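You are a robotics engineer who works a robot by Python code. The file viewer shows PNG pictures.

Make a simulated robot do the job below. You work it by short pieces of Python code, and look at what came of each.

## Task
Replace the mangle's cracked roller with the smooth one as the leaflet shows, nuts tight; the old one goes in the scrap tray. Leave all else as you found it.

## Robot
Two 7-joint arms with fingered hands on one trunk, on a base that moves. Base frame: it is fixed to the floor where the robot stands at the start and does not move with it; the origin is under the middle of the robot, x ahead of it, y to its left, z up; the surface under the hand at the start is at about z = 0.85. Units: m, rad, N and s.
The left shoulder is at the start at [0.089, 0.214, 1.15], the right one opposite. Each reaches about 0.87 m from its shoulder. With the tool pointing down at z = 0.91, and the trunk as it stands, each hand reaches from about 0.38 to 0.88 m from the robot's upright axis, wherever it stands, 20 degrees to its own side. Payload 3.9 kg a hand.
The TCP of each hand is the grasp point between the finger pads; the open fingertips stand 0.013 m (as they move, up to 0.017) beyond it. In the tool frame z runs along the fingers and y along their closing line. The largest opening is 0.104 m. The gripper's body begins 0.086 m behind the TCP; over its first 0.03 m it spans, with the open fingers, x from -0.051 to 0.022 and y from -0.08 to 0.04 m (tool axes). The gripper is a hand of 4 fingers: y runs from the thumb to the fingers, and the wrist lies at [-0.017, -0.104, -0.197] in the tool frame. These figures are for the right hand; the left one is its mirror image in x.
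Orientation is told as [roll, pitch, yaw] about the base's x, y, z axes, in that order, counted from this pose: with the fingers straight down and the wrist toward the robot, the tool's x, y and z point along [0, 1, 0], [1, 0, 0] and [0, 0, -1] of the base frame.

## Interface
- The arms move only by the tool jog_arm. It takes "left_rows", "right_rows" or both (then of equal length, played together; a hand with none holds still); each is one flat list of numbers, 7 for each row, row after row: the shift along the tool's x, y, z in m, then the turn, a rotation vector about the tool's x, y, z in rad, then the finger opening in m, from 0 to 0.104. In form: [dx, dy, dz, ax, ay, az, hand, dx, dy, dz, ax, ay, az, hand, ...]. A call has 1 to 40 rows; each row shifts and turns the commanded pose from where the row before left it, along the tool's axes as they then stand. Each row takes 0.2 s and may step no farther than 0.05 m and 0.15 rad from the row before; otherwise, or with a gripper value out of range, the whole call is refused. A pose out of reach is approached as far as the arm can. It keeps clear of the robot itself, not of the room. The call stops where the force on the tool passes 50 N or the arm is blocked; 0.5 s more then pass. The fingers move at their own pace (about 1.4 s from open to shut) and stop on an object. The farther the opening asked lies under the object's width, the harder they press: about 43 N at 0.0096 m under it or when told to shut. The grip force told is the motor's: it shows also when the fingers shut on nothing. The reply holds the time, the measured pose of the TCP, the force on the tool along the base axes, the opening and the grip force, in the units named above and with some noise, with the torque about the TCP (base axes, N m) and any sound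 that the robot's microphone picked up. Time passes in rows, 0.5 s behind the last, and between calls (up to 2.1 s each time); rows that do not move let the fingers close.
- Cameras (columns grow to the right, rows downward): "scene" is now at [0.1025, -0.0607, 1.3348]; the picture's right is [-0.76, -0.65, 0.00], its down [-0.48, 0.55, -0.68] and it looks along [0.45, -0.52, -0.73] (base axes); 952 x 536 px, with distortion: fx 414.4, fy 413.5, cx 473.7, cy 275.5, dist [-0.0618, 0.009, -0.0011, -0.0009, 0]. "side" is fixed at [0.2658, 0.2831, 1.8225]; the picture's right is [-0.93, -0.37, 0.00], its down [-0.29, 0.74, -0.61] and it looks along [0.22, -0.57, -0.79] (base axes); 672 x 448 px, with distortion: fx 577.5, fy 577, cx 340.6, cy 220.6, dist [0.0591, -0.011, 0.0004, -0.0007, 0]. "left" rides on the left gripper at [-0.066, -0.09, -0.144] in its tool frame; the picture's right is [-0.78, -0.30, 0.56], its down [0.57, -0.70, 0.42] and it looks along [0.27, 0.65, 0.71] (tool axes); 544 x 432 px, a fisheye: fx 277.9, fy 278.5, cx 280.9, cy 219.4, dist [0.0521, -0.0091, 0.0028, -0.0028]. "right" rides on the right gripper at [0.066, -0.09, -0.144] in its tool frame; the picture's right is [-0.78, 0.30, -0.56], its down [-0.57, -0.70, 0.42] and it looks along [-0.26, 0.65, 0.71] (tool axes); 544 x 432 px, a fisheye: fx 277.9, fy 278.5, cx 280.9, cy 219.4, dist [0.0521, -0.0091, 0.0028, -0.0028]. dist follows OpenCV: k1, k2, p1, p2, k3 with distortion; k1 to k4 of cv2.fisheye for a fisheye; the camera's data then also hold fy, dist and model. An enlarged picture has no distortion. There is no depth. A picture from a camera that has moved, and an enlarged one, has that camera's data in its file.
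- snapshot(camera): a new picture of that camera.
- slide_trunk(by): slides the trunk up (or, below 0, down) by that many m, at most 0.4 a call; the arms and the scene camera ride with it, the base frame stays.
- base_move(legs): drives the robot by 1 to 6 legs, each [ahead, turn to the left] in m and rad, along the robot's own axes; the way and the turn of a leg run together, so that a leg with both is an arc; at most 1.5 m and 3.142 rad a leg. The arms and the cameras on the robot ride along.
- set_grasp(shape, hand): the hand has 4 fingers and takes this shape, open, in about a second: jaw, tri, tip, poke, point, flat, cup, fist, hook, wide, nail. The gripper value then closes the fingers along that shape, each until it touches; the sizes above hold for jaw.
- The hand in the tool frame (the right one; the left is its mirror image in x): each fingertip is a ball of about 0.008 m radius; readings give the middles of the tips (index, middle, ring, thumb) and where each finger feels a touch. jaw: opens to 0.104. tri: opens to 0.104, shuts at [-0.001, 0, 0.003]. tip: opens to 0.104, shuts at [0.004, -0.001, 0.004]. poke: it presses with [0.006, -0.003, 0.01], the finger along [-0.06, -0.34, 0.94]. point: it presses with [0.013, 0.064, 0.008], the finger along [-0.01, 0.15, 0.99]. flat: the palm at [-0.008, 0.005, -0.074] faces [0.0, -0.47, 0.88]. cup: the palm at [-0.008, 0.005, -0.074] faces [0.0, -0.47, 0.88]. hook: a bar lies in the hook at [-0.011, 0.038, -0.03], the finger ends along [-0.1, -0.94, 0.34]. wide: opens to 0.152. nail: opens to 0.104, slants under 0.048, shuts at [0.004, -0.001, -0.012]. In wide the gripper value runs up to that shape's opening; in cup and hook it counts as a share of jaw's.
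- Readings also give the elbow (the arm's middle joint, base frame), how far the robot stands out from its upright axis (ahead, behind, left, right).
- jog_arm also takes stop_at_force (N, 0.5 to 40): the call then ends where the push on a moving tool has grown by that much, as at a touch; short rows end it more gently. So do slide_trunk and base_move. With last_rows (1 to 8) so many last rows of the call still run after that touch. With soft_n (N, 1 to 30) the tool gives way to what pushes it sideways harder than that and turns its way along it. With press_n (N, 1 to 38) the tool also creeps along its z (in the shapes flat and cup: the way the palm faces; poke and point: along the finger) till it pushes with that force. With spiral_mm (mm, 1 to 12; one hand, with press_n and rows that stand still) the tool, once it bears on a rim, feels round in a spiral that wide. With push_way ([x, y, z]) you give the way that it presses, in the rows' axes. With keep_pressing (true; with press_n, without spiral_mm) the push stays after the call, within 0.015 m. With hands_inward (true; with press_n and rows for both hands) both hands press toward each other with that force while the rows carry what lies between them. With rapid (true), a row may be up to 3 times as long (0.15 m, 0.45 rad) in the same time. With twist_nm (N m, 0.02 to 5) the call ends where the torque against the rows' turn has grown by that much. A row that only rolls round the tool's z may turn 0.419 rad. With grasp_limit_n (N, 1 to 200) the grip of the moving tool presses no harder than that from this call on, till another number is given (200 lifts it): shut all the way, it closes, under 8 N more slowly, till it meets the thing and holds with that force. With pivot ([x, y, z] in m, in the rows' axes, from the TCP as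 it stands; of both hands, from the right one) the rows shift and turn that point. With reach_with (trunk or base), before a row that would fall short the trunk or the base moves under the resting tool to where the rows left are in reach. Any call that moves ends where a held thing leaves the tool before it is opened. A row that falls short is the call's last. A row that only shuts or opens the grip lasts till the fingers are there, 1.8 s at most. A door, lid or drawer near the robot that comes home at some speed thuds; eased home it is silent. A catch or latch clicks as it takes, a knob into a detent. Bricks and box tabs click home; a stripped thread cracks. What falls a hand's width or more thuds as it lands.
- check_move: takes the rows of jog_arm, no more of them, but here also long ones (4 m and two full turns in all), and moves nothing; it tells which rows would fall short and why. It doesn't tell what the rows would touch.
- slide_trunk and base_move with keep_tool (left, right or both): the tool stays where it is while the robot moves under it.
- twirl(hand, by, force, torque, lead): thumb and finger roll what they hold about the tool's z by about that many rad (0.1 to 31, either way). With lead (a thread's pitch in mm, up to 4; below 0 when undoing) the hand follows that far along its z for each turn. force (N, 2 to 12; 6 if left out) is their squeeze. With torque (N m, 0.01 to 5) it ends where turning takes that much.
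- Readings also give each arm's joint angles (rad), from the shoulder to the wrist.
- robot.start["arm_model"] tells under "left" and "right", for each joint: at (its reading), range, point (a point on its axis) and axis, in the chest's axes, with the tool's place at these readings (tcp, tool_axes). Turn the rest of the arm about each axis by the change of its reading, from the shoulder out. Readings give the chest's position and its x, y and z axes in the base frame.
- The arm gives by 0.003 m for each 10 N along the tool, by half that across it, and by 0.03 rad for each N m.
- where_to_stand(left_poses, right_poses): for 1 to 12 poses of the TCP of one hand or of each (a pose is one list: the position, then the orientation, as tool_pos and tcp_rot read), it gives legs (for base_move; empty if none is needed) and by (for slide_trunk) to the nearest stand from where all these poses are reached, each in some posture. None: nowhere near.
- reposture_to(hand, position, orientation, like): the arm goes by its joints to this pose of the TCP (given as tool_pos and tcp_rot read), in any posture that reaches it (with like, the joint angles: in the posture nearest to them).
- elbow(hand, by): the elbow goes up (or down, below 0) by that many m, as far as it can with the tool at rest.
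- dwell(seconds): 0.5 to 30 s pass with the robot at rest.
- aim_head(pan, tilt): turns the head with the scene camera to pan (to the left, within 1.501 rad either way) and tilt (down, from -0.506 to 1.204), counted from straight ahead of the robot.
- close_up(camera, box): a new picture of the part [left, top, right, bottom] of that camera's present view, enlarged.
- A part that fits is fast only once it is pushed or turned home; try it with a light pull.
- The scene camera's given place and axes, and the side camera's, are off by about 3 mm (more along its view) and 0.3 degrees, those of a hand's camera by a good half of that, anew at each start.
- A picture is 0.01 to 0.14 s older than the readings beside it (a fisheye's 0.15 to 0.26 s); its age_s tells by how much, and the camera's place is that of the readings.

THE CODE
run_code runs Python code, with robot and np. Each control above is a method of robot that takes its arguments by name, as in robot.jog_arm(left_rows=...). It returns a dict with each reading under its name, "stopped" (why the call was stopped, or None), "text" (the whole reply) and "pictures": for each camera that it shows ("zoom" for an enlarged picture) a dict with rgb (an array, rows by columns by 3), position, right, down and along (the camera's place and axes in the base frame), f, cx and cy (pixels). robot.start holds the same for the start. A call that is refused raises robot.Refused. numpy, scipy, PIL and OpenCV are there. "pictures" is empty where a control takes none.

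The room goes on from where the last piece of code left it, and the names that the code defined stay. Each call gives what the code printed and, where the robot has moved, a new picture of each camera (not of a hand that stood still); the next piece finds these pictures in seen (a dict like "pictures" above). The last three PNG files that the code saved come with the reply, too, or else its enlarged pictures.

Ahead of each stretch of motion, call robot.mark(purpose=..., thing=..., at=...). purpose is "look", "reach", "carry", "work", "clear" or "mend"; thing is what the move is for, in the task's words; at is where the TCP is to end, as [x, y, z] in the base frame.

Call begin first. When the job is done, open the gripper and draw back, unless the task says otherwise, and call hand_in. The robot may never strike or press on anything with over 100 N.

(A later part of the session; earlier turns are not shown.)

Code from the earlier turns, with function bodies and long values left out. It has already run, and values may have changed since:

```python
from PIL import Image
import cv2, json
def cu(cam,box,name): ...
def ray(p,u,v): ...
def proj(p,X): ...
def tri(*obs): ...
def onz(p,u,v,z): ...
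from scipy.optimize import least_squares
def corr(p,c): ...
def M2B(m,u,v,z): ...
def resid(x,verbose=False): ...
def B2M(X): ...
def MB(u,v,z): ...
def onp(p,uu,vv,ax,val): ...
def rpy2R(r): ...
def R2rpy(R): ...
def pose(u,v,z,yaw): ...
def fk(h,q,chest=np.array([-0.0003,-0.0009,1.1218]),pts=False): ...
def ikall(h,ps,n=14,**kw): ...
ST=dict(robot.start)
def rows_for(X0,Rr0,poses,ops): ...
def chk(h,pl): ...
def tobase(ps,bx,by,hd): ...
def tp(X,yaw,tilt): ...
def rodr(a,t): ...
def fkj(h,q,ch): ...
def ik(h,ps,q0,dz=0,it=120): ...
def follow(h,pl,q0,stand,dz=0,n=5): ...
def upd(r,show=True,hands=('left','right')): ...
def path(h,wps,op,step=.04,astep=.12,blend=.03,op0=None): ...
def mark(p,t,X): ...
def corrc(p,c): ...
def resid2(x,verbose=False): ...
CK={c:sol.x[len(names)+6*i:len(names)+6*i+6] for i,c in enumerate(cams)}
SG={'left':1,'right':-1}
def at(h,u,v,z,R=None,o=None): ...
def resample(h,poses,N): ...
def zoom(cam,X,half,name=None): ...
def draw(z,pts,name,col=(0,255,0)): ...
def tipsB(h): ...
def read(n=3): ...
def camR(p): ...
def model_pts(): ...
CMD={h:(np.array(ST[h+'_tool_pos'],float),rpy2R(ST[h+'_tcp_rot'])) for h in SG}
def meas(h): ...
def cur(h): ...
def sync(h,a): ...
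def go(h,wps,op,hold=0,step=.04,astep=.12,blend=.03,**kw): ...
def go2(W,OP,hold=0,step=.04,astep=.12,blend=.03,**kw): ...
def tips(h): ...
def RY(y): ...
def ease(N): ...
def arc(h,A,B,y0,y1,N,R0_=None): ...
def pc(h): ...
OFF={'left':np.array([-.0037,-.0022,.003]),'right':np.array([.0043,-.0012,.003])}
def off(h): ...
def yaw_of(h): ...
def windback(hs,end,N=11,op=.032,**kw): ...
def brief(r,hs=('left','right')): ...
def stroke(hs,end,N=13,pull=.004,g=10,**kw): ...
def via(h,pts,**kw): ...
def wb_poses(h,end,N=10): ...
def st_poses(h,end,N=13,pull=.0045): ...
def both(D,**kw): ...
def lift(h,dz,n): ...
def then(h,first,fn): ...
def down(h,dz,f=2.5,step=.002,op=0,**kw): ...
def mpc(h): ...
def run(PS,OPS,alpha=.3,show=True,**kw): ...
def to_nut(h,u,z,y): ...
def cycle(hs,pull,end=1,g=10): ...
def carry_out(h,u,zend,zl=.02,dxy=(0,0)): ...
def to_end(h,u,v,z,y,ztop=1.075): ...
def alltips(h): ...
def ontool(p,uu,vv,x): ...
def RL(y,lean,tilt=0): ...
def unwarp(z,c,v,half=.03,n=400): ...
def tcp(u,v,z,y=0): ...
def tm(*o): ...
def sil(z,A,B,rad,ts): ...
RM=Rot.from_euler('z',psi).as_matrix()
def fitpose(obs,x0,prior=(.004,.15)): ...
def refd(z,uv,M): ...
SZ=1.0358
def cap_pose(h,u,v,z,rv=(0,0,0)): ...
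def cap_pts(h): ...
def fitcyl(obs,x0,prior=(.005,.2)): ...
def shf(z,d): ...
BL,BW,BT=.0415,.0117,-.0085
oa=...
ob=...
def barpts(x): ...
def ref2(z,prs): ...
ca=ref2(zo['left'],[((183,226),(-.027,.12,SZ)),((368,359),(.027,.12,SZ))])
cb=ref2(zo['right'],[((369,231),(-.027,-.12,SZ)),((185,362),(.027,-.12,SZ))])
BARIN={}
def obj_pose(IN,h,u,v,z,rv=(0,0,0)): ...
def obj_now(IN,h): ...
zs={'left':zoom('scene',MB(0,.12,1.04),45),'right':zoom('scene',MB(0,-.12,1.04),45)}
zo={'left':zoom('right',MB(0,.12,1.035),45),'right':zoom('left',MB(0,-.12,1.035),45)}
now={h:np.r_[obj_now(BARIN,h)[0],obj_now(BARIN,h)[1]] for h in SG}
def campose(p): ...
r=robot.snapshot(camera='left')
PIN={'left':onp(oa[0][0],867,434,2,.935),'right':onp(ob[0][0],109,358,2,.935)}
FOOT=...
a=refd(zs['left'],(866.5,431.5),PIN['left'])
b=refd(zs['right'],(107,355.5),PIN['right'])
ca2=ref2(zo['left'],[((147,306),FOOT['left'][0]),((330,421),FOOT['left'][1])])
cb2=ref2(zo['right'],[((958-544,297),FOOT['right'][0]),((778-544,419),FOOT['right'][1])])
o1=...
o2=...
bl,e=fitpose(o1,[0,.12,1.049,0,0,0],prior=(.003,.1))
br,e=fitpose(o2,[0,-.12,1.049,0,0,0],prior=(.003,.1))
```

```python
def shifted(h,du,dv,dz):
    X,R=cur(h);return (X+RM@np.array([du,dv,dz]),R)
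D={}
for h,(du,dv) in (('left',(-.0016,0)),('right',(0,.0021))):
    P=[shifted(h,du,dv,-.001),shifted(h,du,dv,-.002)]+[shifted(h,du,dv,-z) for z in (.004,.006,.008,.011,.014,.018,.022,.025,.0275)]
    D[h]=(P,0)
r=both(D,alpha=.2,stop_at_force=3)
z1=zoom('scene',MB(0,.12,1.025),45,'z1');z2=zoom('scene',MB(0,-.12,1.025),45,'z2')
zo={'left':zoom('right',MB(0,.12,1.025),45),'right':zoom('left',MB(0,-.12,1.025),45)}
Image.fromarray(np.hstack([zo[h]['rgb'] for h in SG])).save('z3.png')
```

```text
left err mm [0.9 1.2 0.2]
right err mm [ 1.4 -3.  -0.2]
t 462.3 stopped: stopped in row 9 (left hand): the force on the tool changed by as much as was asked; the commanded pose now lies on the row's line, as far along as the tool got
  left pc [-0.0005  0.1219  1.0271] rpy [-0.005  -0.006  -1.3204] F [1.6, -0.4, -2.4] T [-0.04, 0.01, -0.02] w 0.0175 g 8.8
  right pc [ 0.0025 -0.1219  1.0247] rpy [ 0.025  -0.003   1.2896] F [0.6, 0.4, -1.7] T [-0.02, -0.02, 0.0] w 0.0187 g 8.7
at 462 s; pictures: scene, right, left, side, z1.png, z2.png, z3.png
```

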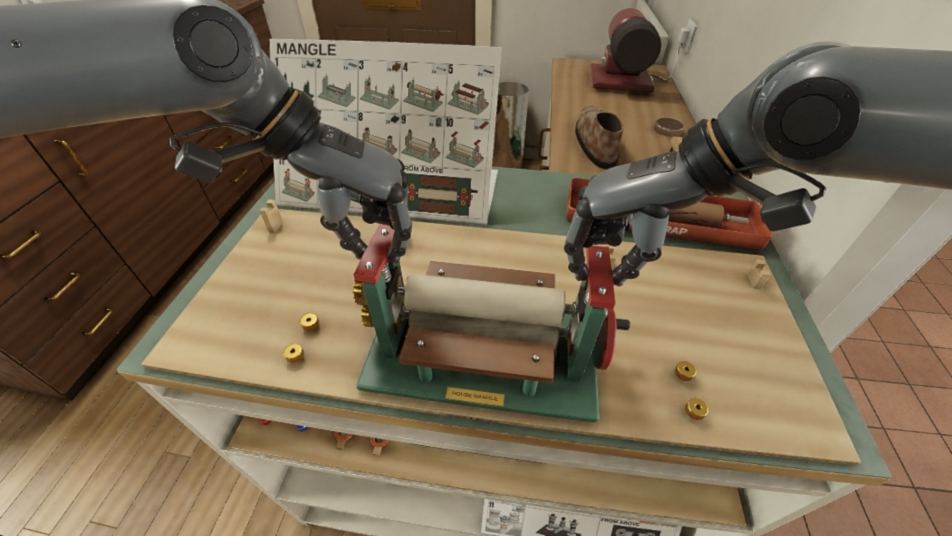

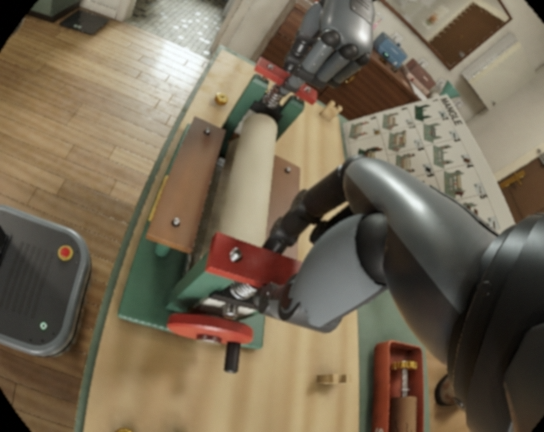

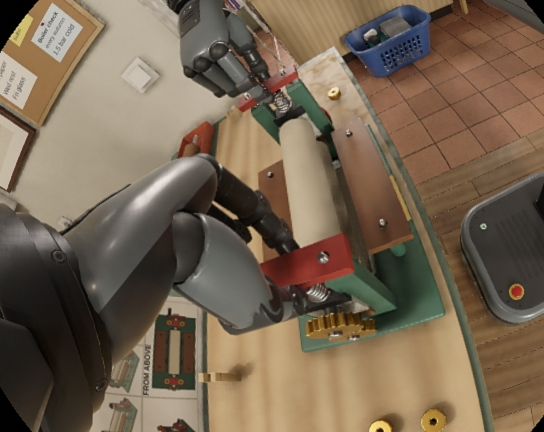

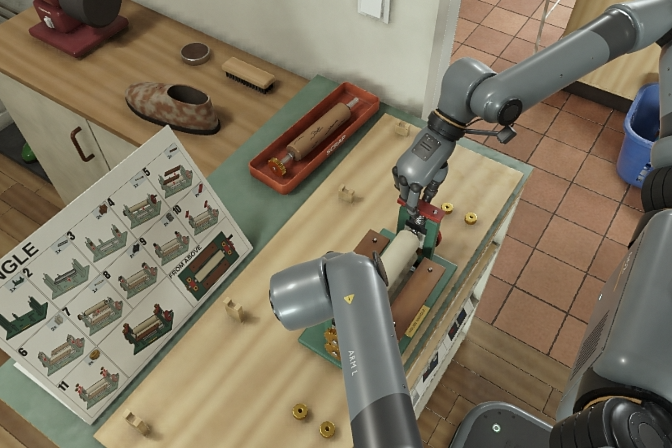

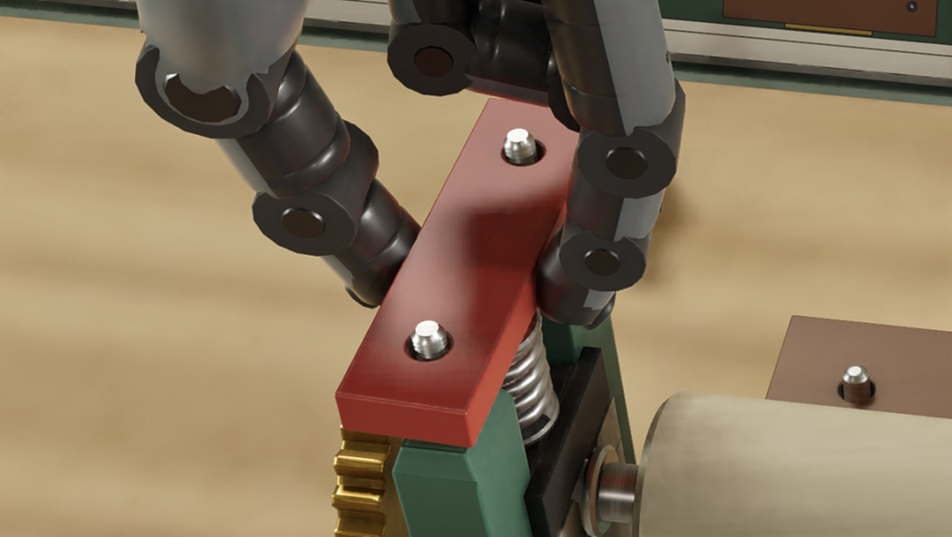

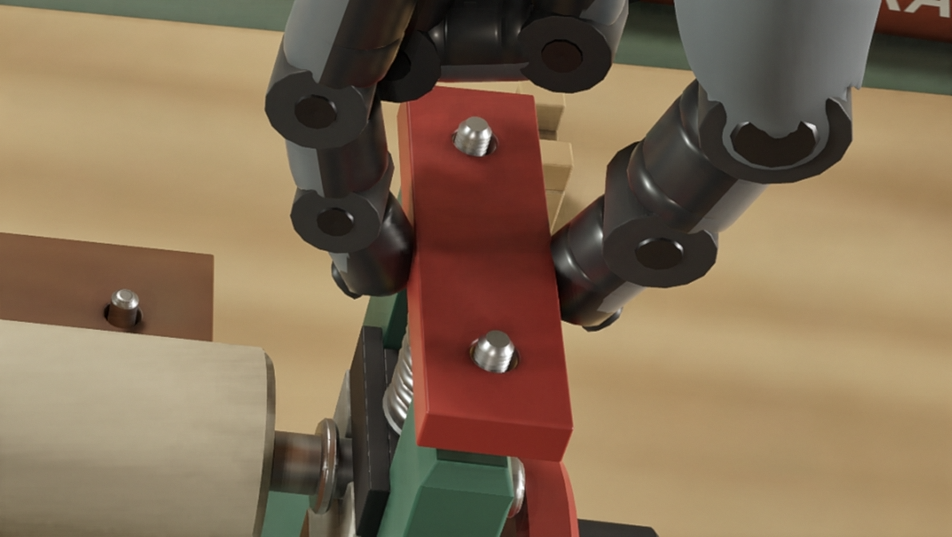

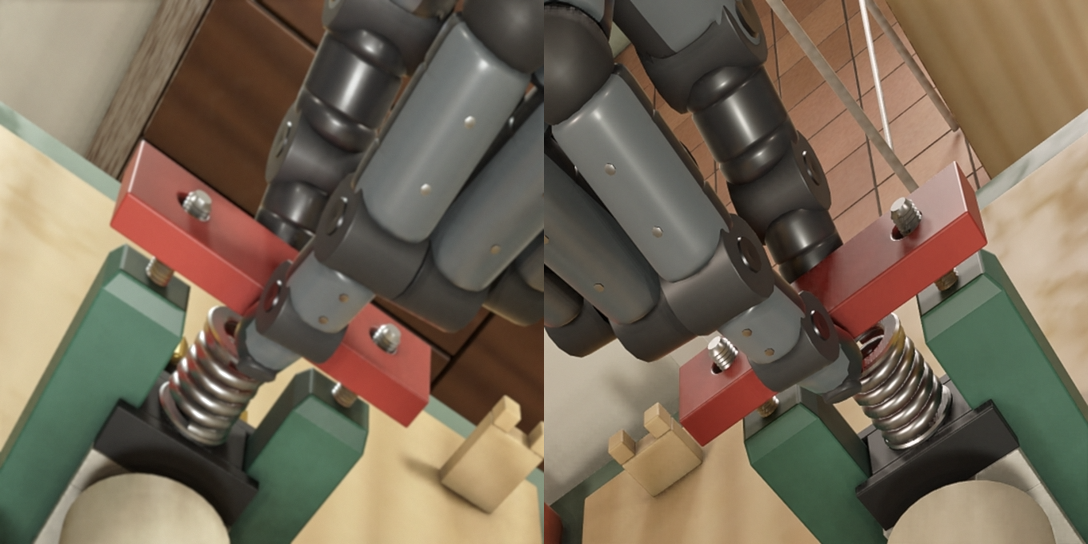

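```python
D={}
for h,(du,dv,dz) in (('left',(.0005,0,.0098)),('right',(0,0,.0088))):
    D[h]=([shifted(h,du,dv,-dz*k/4) for k in range(1,5)],0)
r=both(D,alpha=.2,stop_at_force=5)
zo={'left':zoom('right',MB(0,.12,1.02),45),'right':zoom('left',MB(0,-.12,1.02),45)}
Image.fromarray(np.hstack([zo[h]['rgb'] for h in SG])).save('z3.png')
NB={('right','far'):(0.001,-0.2665),('right','near'):(-0.0526,-0.2697),('left','far'):(0.0063,0.2504),('left','near'):(-0.0474,0.2497)}
z1=zoom('scene',MB(-0.02,.25,.87),35);z2=zoom('scene',MB(-0.025,-.268,.87),35)
draw(z1,[MB(*NB['left',k],.8745) for k in('far','near')],'z1');draw(z2,[MB(*NB['right',k],.8745) for k in('far','near')],'z2');
```

```text
left err mm [-1.1  0.4  1.5]
right err mm [ 0.2 -0.6  1.1]
t 463.5 stopped: None
  left pc [-0.0018  0.1215  1.0186] rpy [-0.005  -0.006  -1.3204] F [2.5, 0.5, -0.7] T [0.02, 0.0, 0.01] w 0.0175 g 8.7
  right pc [ 0.0016 -0.12    1.0172] rpy [ 0.025  -0.003   1.2896] F [0.4, 0.5, -1.0] T [0.01, -0.01, 0.01] w 0.0191 g 9.3
at 464 s; pictures: scene, right, left, side, z3.png, z1.png, z2.png
```

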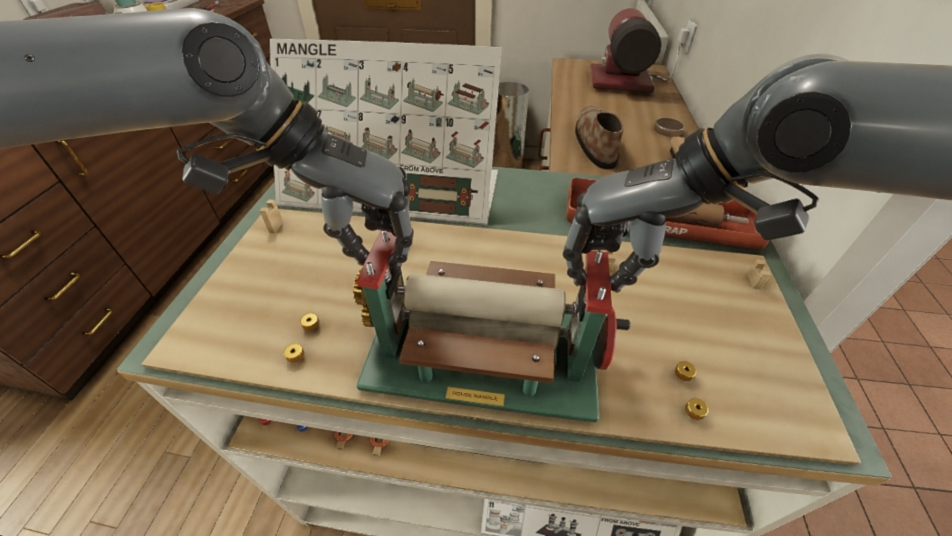

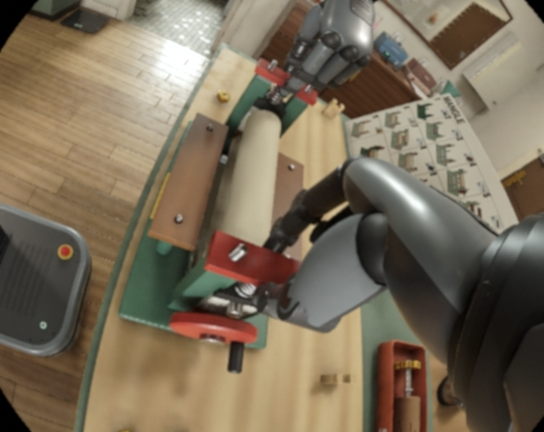

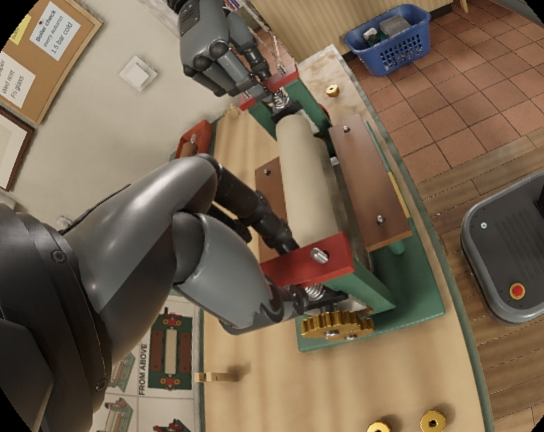

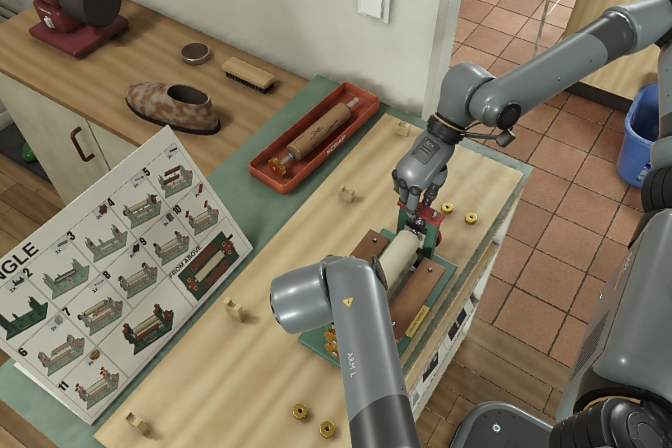

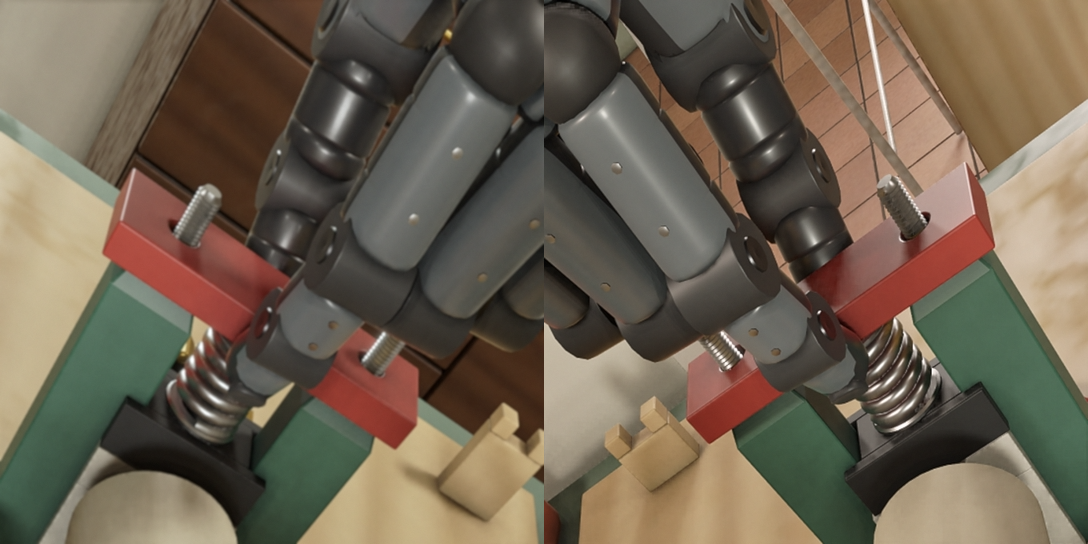

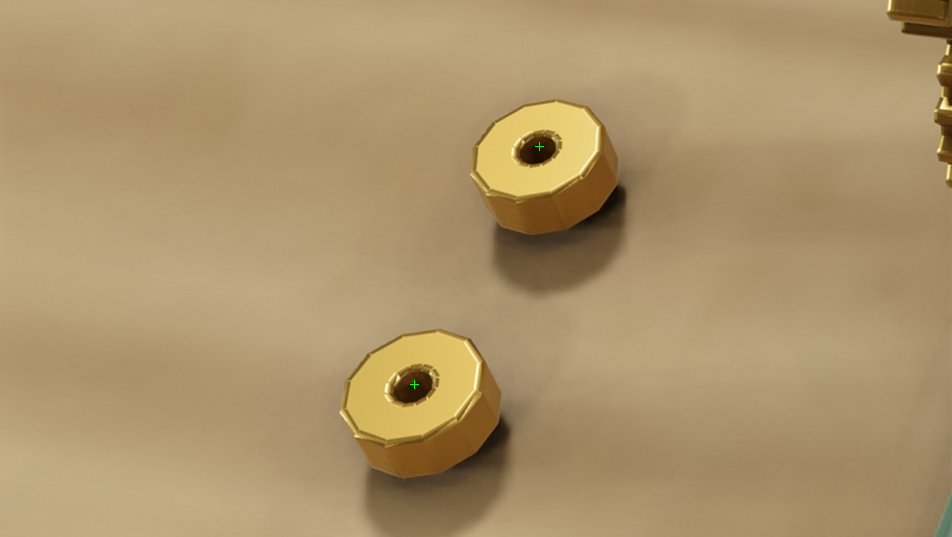

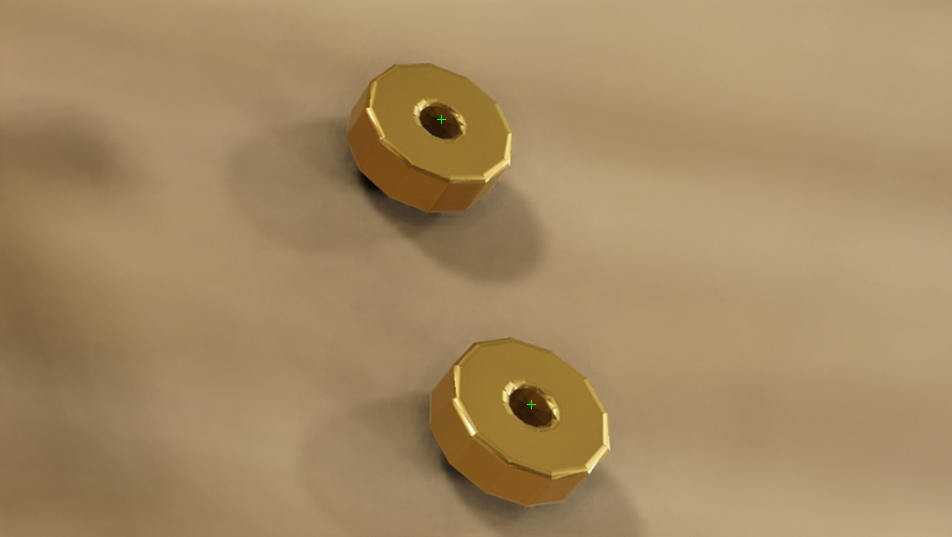

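```python
NB={('left','far'):onp(z1,537.5,148,2,.8745),('left','near'):onp(z1,412.5,385,2,.8745),('right','far'):onp(z2,440,120,2,.8745),('right','near'):onp(z2,531,405,2,.8745)};print(NB)
PY={'left':-0.95,'right':1.2}
mark('clear','red bars',MB(0,.12,1.06))
D={}
for h in SG:
    P=[shifted(h,0,0,-.001)];O=[0]
    P+=[P[0]]*2+[(P[0][0]+[0,0,z],P[0][1]) for z in (.003,.012,.028,.045)];O+=[.032]*6
    D[h]=(P,O)
r=both(D,alpha=.2,show=False);brief(r)
mark('reach','brass nuts',MB(*NB['left','far']))
D={}
for h in SG:
    s=SG[h];u,v=NB[h,'far'][:2];R=RY(PY[h])
    P=path(h,[at(h,0,s*.14,1.068,R=cur(h)[1]),at(h,u*.7,v-s*.025,1.04,R=R),at(h,u,v,.95,R=R),at(h,u,v,.888,R=R)],0,step=.035,astep=.12,blend=.03)[0]
    D[h]=(P+[P[-1]],.035)
r=both(D,alpha=.25)
z1=zoom('scene',MB(0,.12,1.015),40,'z1');z2=zoom('scene',MB(0,-.12,1.015),40,'z2')
zn={h:zoom('scene',MB(*NB[h,'far'])+[0,0,.008],25) for h in SG}
Image.fromarray(np.vstack([draw(zn[h],[MB(*NB[h,'far']),alltips(h)[0],alltips(h)[3]],None) for h in SG])).save('z3.png')
for h in SG: print(tips(h),tips(h).mean(0))
```

```text
{('left', 'far'): array([0.0058, 0.2505, 0.8745]), ('left', 'near'): array([-0.0477,  0.2498,  0.8745]), ('right', 'far'): array([ 0.0007, -0.2662,  0.8745]), ('right', 'near'): array([-0.0528, -0.2695,  0.8745])}
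left turns 4.38 pc [-0.0012  0.1211  1.0622] F [0.0, 0.4, 0.3] Tz -0.01 w 0.0345 g 0.0 
right turns 4.38 pc [-0.0005 -0.1201  1.063 ] F [0.5, 0.8, -0.3] Tz 0.03 w 0.0324 g 0.0 
left err mm [ 1.   0.5 -0.6]
right err mm [-2.  -1.1  0.3]
t 469.0 stopped: None
  left pc [0.0068 0.251  0.8874] rpy [ 0.002   0.003  -0.9504] F [0.4, -0.3, 0.6] T [-0.02, -0.03, 0.02] w 0.0365 g 0.0
  right pc [-0.0013 -0.2674  0.8883] rpy [ 0.005  -0.004   1.1996] F [0.4, -1.0, 0.1] T [0.01, 0.01, -0.01] w 0.0348 g 0.1
[[ 0.0176  0.2266  0.8866]
 [-0.0048  0.2731  0.8875]] [0.0064 0.2499 0.887 ]
[[ 0.0042 -0.2422  0.8873]
 [-0.0059 -0.2919  0.8883]] [-0.0009 -0.267   0.8878]
at 469 s; pictures: scene, right, left, side, z1.png, z2.png, z3.png
```

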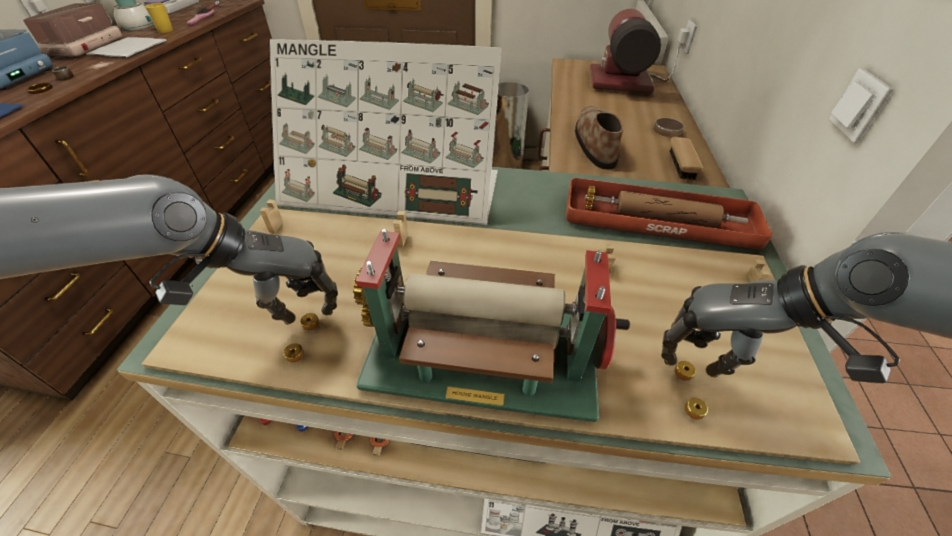

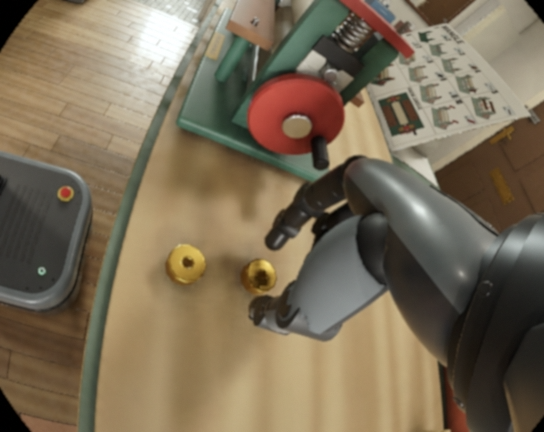

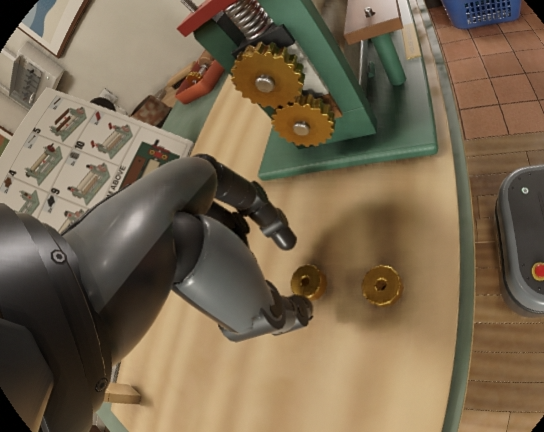

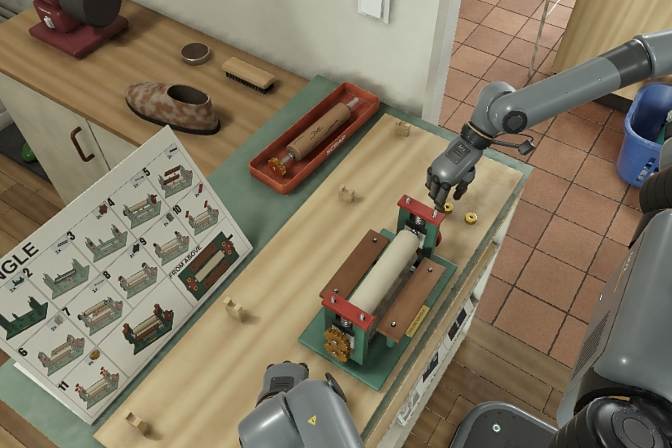

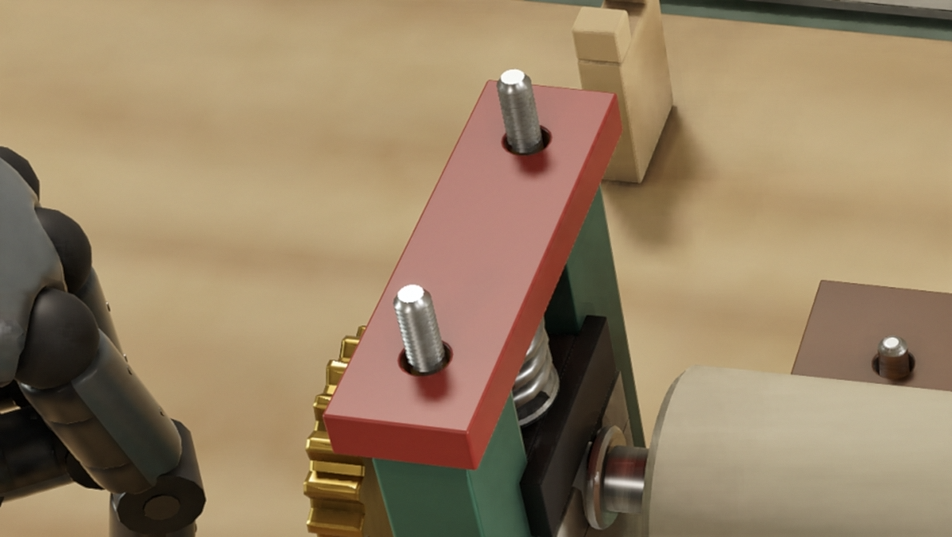

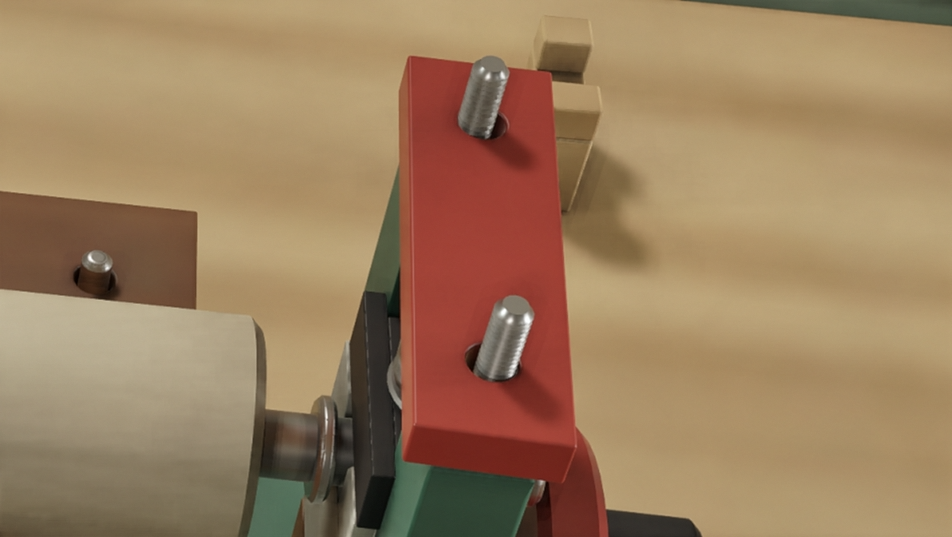

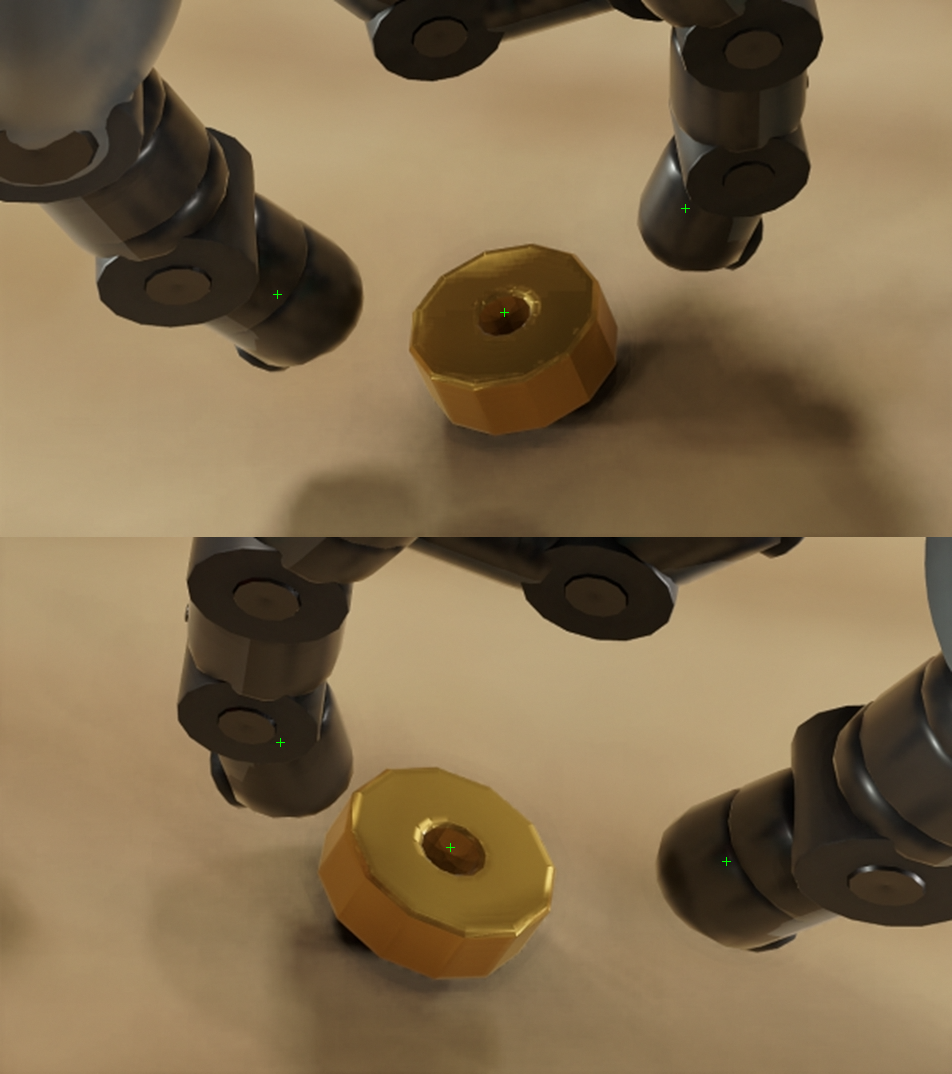

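```python
a=ref2(z1,[((512,76),(.027,.12,SZ)),((411,292),(-.027,.12,SZ))]);b=ref2(z2,[((490,63),(.027,-.12,SZ)),((515,303),(-.027,-.12,SZ))])
print(fitpose([(a,(-BL,BW,0),(323,415)),(a,(-BL,-BW,0),(468,431)),(a,(BL,BW,0),(488,81)),(a,(BL,-BW,0),(616,94)),(a,(-BL,-BW,BT),(474,469))],[0,.12,1.022,0,0,0],prior=(.002,.05)))
print(fitpose([(b,(-BL,BW,0),(415,425)),(b,(-BL,-BW,0),(576,444)),(b,(BL,BW,0),(409,56)),(b,(BL,-BW,0),(551,72)),(b,(-BL,-BW,BT),(563,483))],[0,-.12,1.022,0,0,0],prior=(.002,.05)))
PIN={'left':onp(a,892,343,2,.935),'right':onp(b,97,257,2,.935)};print(PIN)
zh={h:zoom(h,MB(*NB[h,'far']),45) for h in SG}
Image.fromarray(np.hstack([draw(zh[h],[MB(*NB[h,'far']),alltips(h)[0],alltips(h)[3]],None) for h in SG])).save('z3.png')
print(OFF)
```

```text
shift [array([ 1.7, -1.3]), array([ 3.2, -2.7])]
  shift [array([-3.2, -0.9]), array([-1.1, -3.2])]
(array([-0.0007,  0.1197,  1.0218,  0.0026, -0.0001, -0.0088]), 0.09648671438480523)
(array([ 0.    , -0.1205,  1.0225, -0.0091,  0.0004, -0.0317]), 0.07752246782005426)
{'left': array([0.0713, 0.069 , 0.935 ]), 'right': array([ 0.0718, -0.0663,  0.935 ])}
{'left': array([-0.0037, -0.0022,  0.003 ]), 'right': array([ 0.0043, -0.0012,  0.003 ])}
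at 469 s; pictures: z3.png
```

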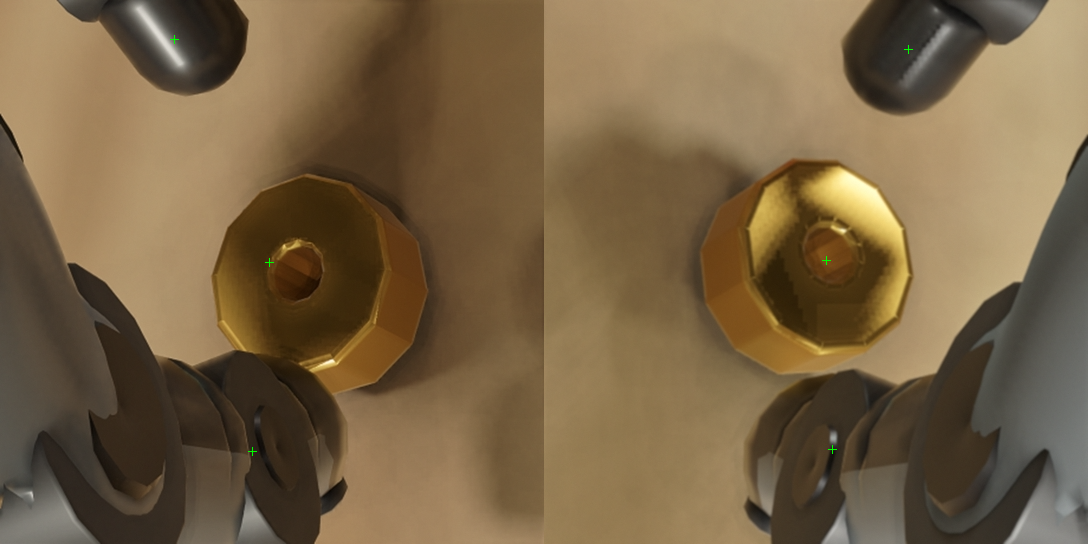

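```python
for h,px in (('left',(294,271)),('right',(834-544,251))):
    for dz in (-.0015,0,.0015):
        n=onp(zh[h],*px,2,.8745+dz);print(h,dz,'nut-pinch',(n-mpc(h))*1000)
    print('cmd pinch',pc(h),'nut',NB[h,'far'])
for h,pp in (('left',((303,303),(696,214))),('right',((718,866-537),(291,757-537)))):
    T=tips(h);print(h,onp(zn[h],*pp[0],2,T[1][2])-T[1],onp(zn[h],*pp[1],2,T[0][2])-T[0])
```

```text
left -0.0015 nut-pinch [ -3.6929   0.0198 -14.3992]
left 0 nut-pinch [ -4.6293   0.3377 -12.8992]
left 0.0015 nut-pinch [ -5.5656   0.6556 -11.3992]
cmd pinch [0.0061 0.2506 0.8878] nut [0.0058 0.2505 0.8745]
right -0.0015 nut-pinch [  3.9178   3.0548 -15.3168]
right 0 nut-pinch [  3.0488   2.447  -13.8168]
right 0.0015 nut-pinch [  2.1799   1.8391 -12.3168]
cmd pinch [ 0.0002 -0.2665  0.8881] nut [ 0.0007 -0.2662  0.8745]
left [-0.0009 -0.0041  0.    ] [-0.0008 -0.0019  0.    ]
right [-0.0009  0.0012  0.    ] [-0.002  -0.0009  0.    ]
at 469 s; pictures: none, as the robot has not moved
```

```python
zh={h:zoom(h,MB(*((NB[h,'far']+NB[h,'near'])/2)),65) for h in SG}
Image.fromarray(cv2.resize(draw(zh['left'],[MB(*NB['left',k]) for k in('far','near')]+[alltips('left')[0]],None),None,fx=2,fy=2,interpolation=cv2.INTER_CUBIC)).save('z1.png')
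Image.fromarray(cv2.resize(draw(zh['right'],[MB(*NB['right',k]) for k in('far','near')]+[alltips('right')[0]],None),None,fx=2,fy=2,interpolation=cv2.INTER_CUBIC)).save('z2.png')
print(ST['left_fingertips'],ST['right_fingertips'])
```

```text
[[-0.0091, 0.0239, 0.0037], [0.0112, -0.004, -0.0457], [0.0304, -0.0068, -0.0544], [-0.0003, -0.027, 0.003]] [[0.0083, 0.0242, 0.0041], [-0.0114, -0.0041, -0.0458], [-0.0306, -0.0064, -0.0539], [-0.0003, -0.0257, 0.0029]]
at 469 s; pictures: z1.png, z2.png
```

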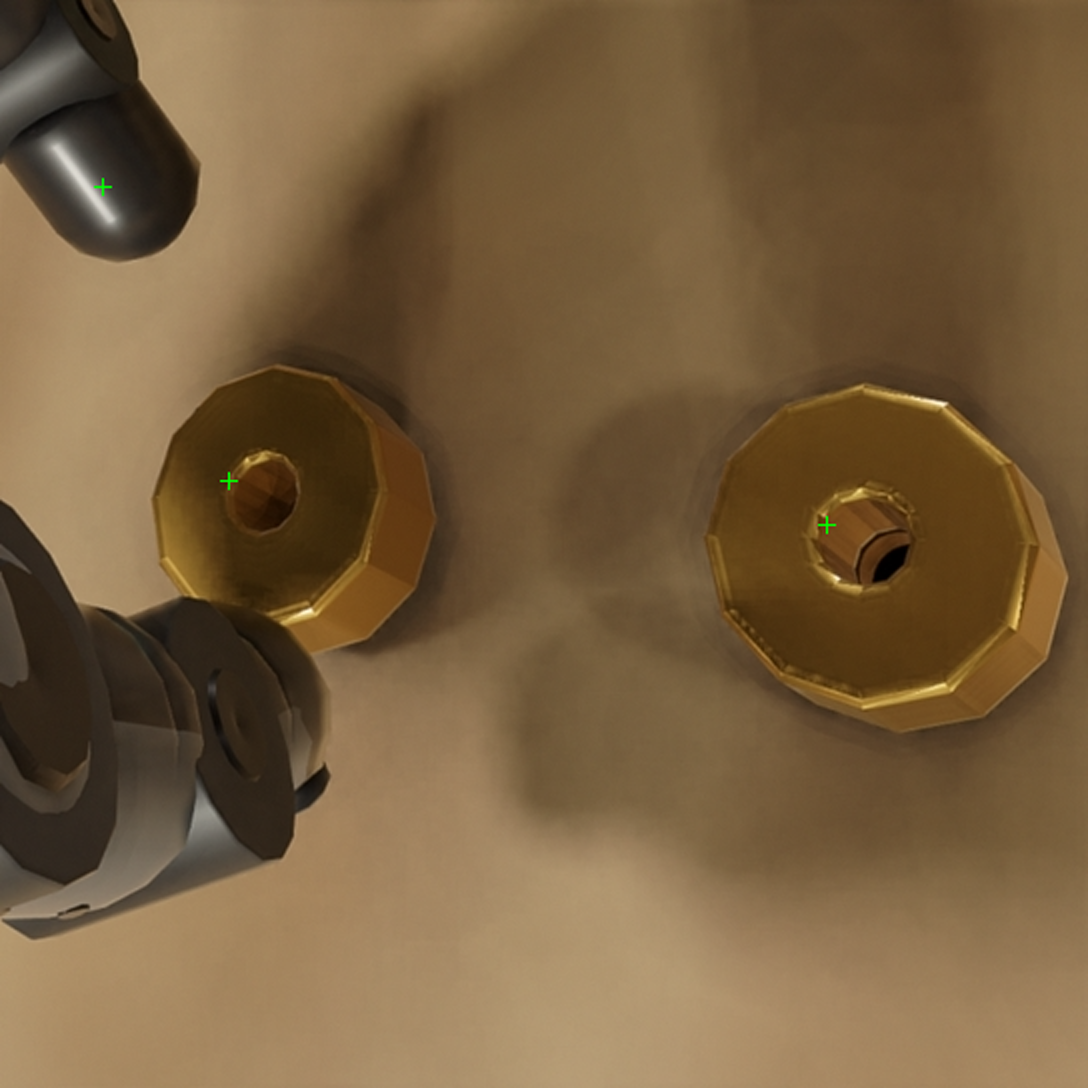

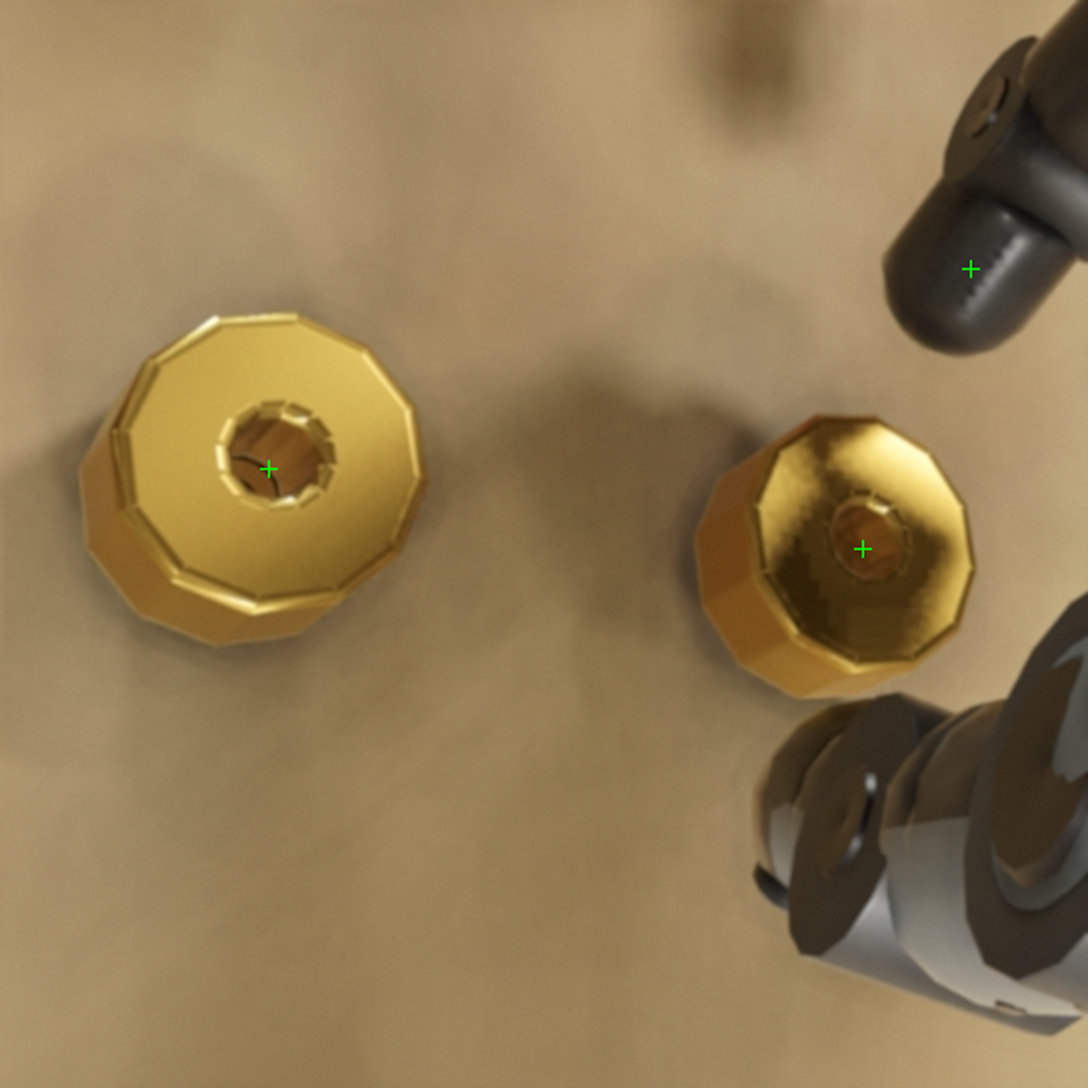

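```python
for h in SG:
    p=robot.snapshot(camera=h)['pictures'][h]
    X,R=meas(h);Xc,Rc=campose(p);print(h,'cam in tool',R.T@(Xc-X));print(R.T@Rc)
for h,pf,pn,pt in (('left',(263,493),(864,539),(123,185)),('right',(870,537),(276,455),(962,275))):
    z=zh[h];obs=[(MB(*NB[h,'far']),np.array(pf)/2),(MB(*NB[h,'near']),np.array(pn)/2)]
    def f(d): return np.r_[np.concatenate([proj(z,X-RM@d)[0]-px for X,px in obs])/.5,d/.003]
    d=least_squares(f,np.zeros(3)).x;print(h,'true - reading mm',d*1000,'-> pinch',mpc(h)+d)
```

```text
left cam in tool [-0.067  -0.0893 -0.1419]
[[-0.777   0.5717  0.2636]
 [-0.2955 -0.701   0.6491]
 [ 0.5558  0.4264  0.7136]]
right cam in tool [ 0.0655 -0.0904 -0.1436]
[[-0.7757 -0.5726 -0.2653]
 [ 0.2959 -0.7013  0.6485]
 [-0.5574  0.4245  0.7135]]
left true - reading mm [ 1.721  -0.1207  3.6445] -> pinch [0.0086 0.2509 0.891 ]
right true - reading mm [-0.0843 -0.5896 -1.3966] -> pinch [-0.0014 -0.2679  0.8869]
at 469 s; pictures: none, as the robot has not moved
```

```python
CN={'left':np.array([-.0664,-.09,-.1438]),'right':np.array([.0659,-.0904,-.144])}
def hand_true(h,z,obs,prior=.003):
    """pinch centre (uvz) from known points seen in the hand's own camera"""
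    def f(d): return np.r_[np.concatenate([proj(z,MB(*M)-RM@d)[0]-np.array(px) for M,px in obs])/.7,d/prior]
    d=least_squares(f,np.zeros(3)).x
    p=robot.snapshot(camera=h)['pictures'][h];R=meas(h)[1]
    return B2M(np.array(p['position'])+RM@d+R@(off(h)-CN[h]))
TP={}
for h,pf,pn in (('left',(263,493),(864,539)),('right',(870,537),(276,455))):
    TP[h]=hand_true(h,zh[h],[(NB[h,'far'],np.array(pf)/2),(NB[h,'near'],np.array(pn)/2)]);print(h,'true',TP[h],'reading',mpc(h),'cmd',pc(h),'nut',NB[h,'far'])
```

```text
left true [0.0085 0.2499 0.8891] reading [0.0068 0.251  0.8874] cmd [0.0061 0.2506 0.8878] nut [0.0058 0.2505 0.8745]
right true [-0.001  -0.2681  0.8866] reading [-0.0013 -0.2674  0.8883] cmd [ 0.0002 -0.2665  0.8881] nut [ 0.0007 -0.2662  0.8745]
at 469 s; pictures: none, as the robot has not moved
```

```python
def nudge(h,true,a):
    X,R=cur(h);CMD[h]=(X+a*RM@(np.array(true)-pc(h)),R)
for h in SG: nudge(h,TP[h],.6)
mark('reach','brass nuts',MB(*NB['left','far'][:2],.870))
D={}
for h in SG:
    u,v=NB[h,'far'][:2];R=RY(PY[h])
    P=[at(h,u,v,z,R=R) for z in (.884,.877,.872,.8703,.8703,.8703)]
    D[h]=(P,[.035]*5+[0])
r=both(D,alpha=.2,grasp_limit_n=9)
for h in SG: print(tips(h),tips(h).mean(0))
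zn={h:zoom('scene',MB(*NB[h,'far']),25) for h in SG}
Image.fromarray(np.vstack([draw(zn[h],[MB(*NB[h,'far']),alltips(h)[0],alltips(h)[3]],None) for h in SG])).save('z1.png')
zh={h:zoom(h,MB(*NB[h,'far']),45) for h in SG}
Image.fromarray(np.hstack([draw(zh[h],[MB(*NB[h,'far']),alltips(h)[0],alltips(h)[3]],None) for h in SG])).save('z3.png')
```

```text
left err mm [-2.2 -0.2 -0.3]
right err mm [0.8 1.5 1.8]
t 471.8 stopped: None
  left pc [0.0036 0.2503 0.87  ] rpy [ 0.002   0.003  -0.9484] F [0.18, -0.09, -0.08] T [-0.05, 0.03, -0.01] w 0.0243 g 9.7
  right pc [ 0.0015 -0.2647  0.8721] rpy [ 0.005  -0.004   1.1996] F [0.12, 0.11, -0.17] T [0.01, 0.0, 0.02] w 0.0206 g 9.8
[[ 0.0113  0.2315  0.8699]
 [-0.001   0.2651  0.8713]] [0.0051 0.2483 0.8706]
[[ 0.0042 -0.2484  0.8714]
 [ 0.0005 -0.2839  0.8739]] [ 0.0024 -0.2661  0.8727]
at 472 s; pictures: scene, right, left, side, z1.png, z3.png
```

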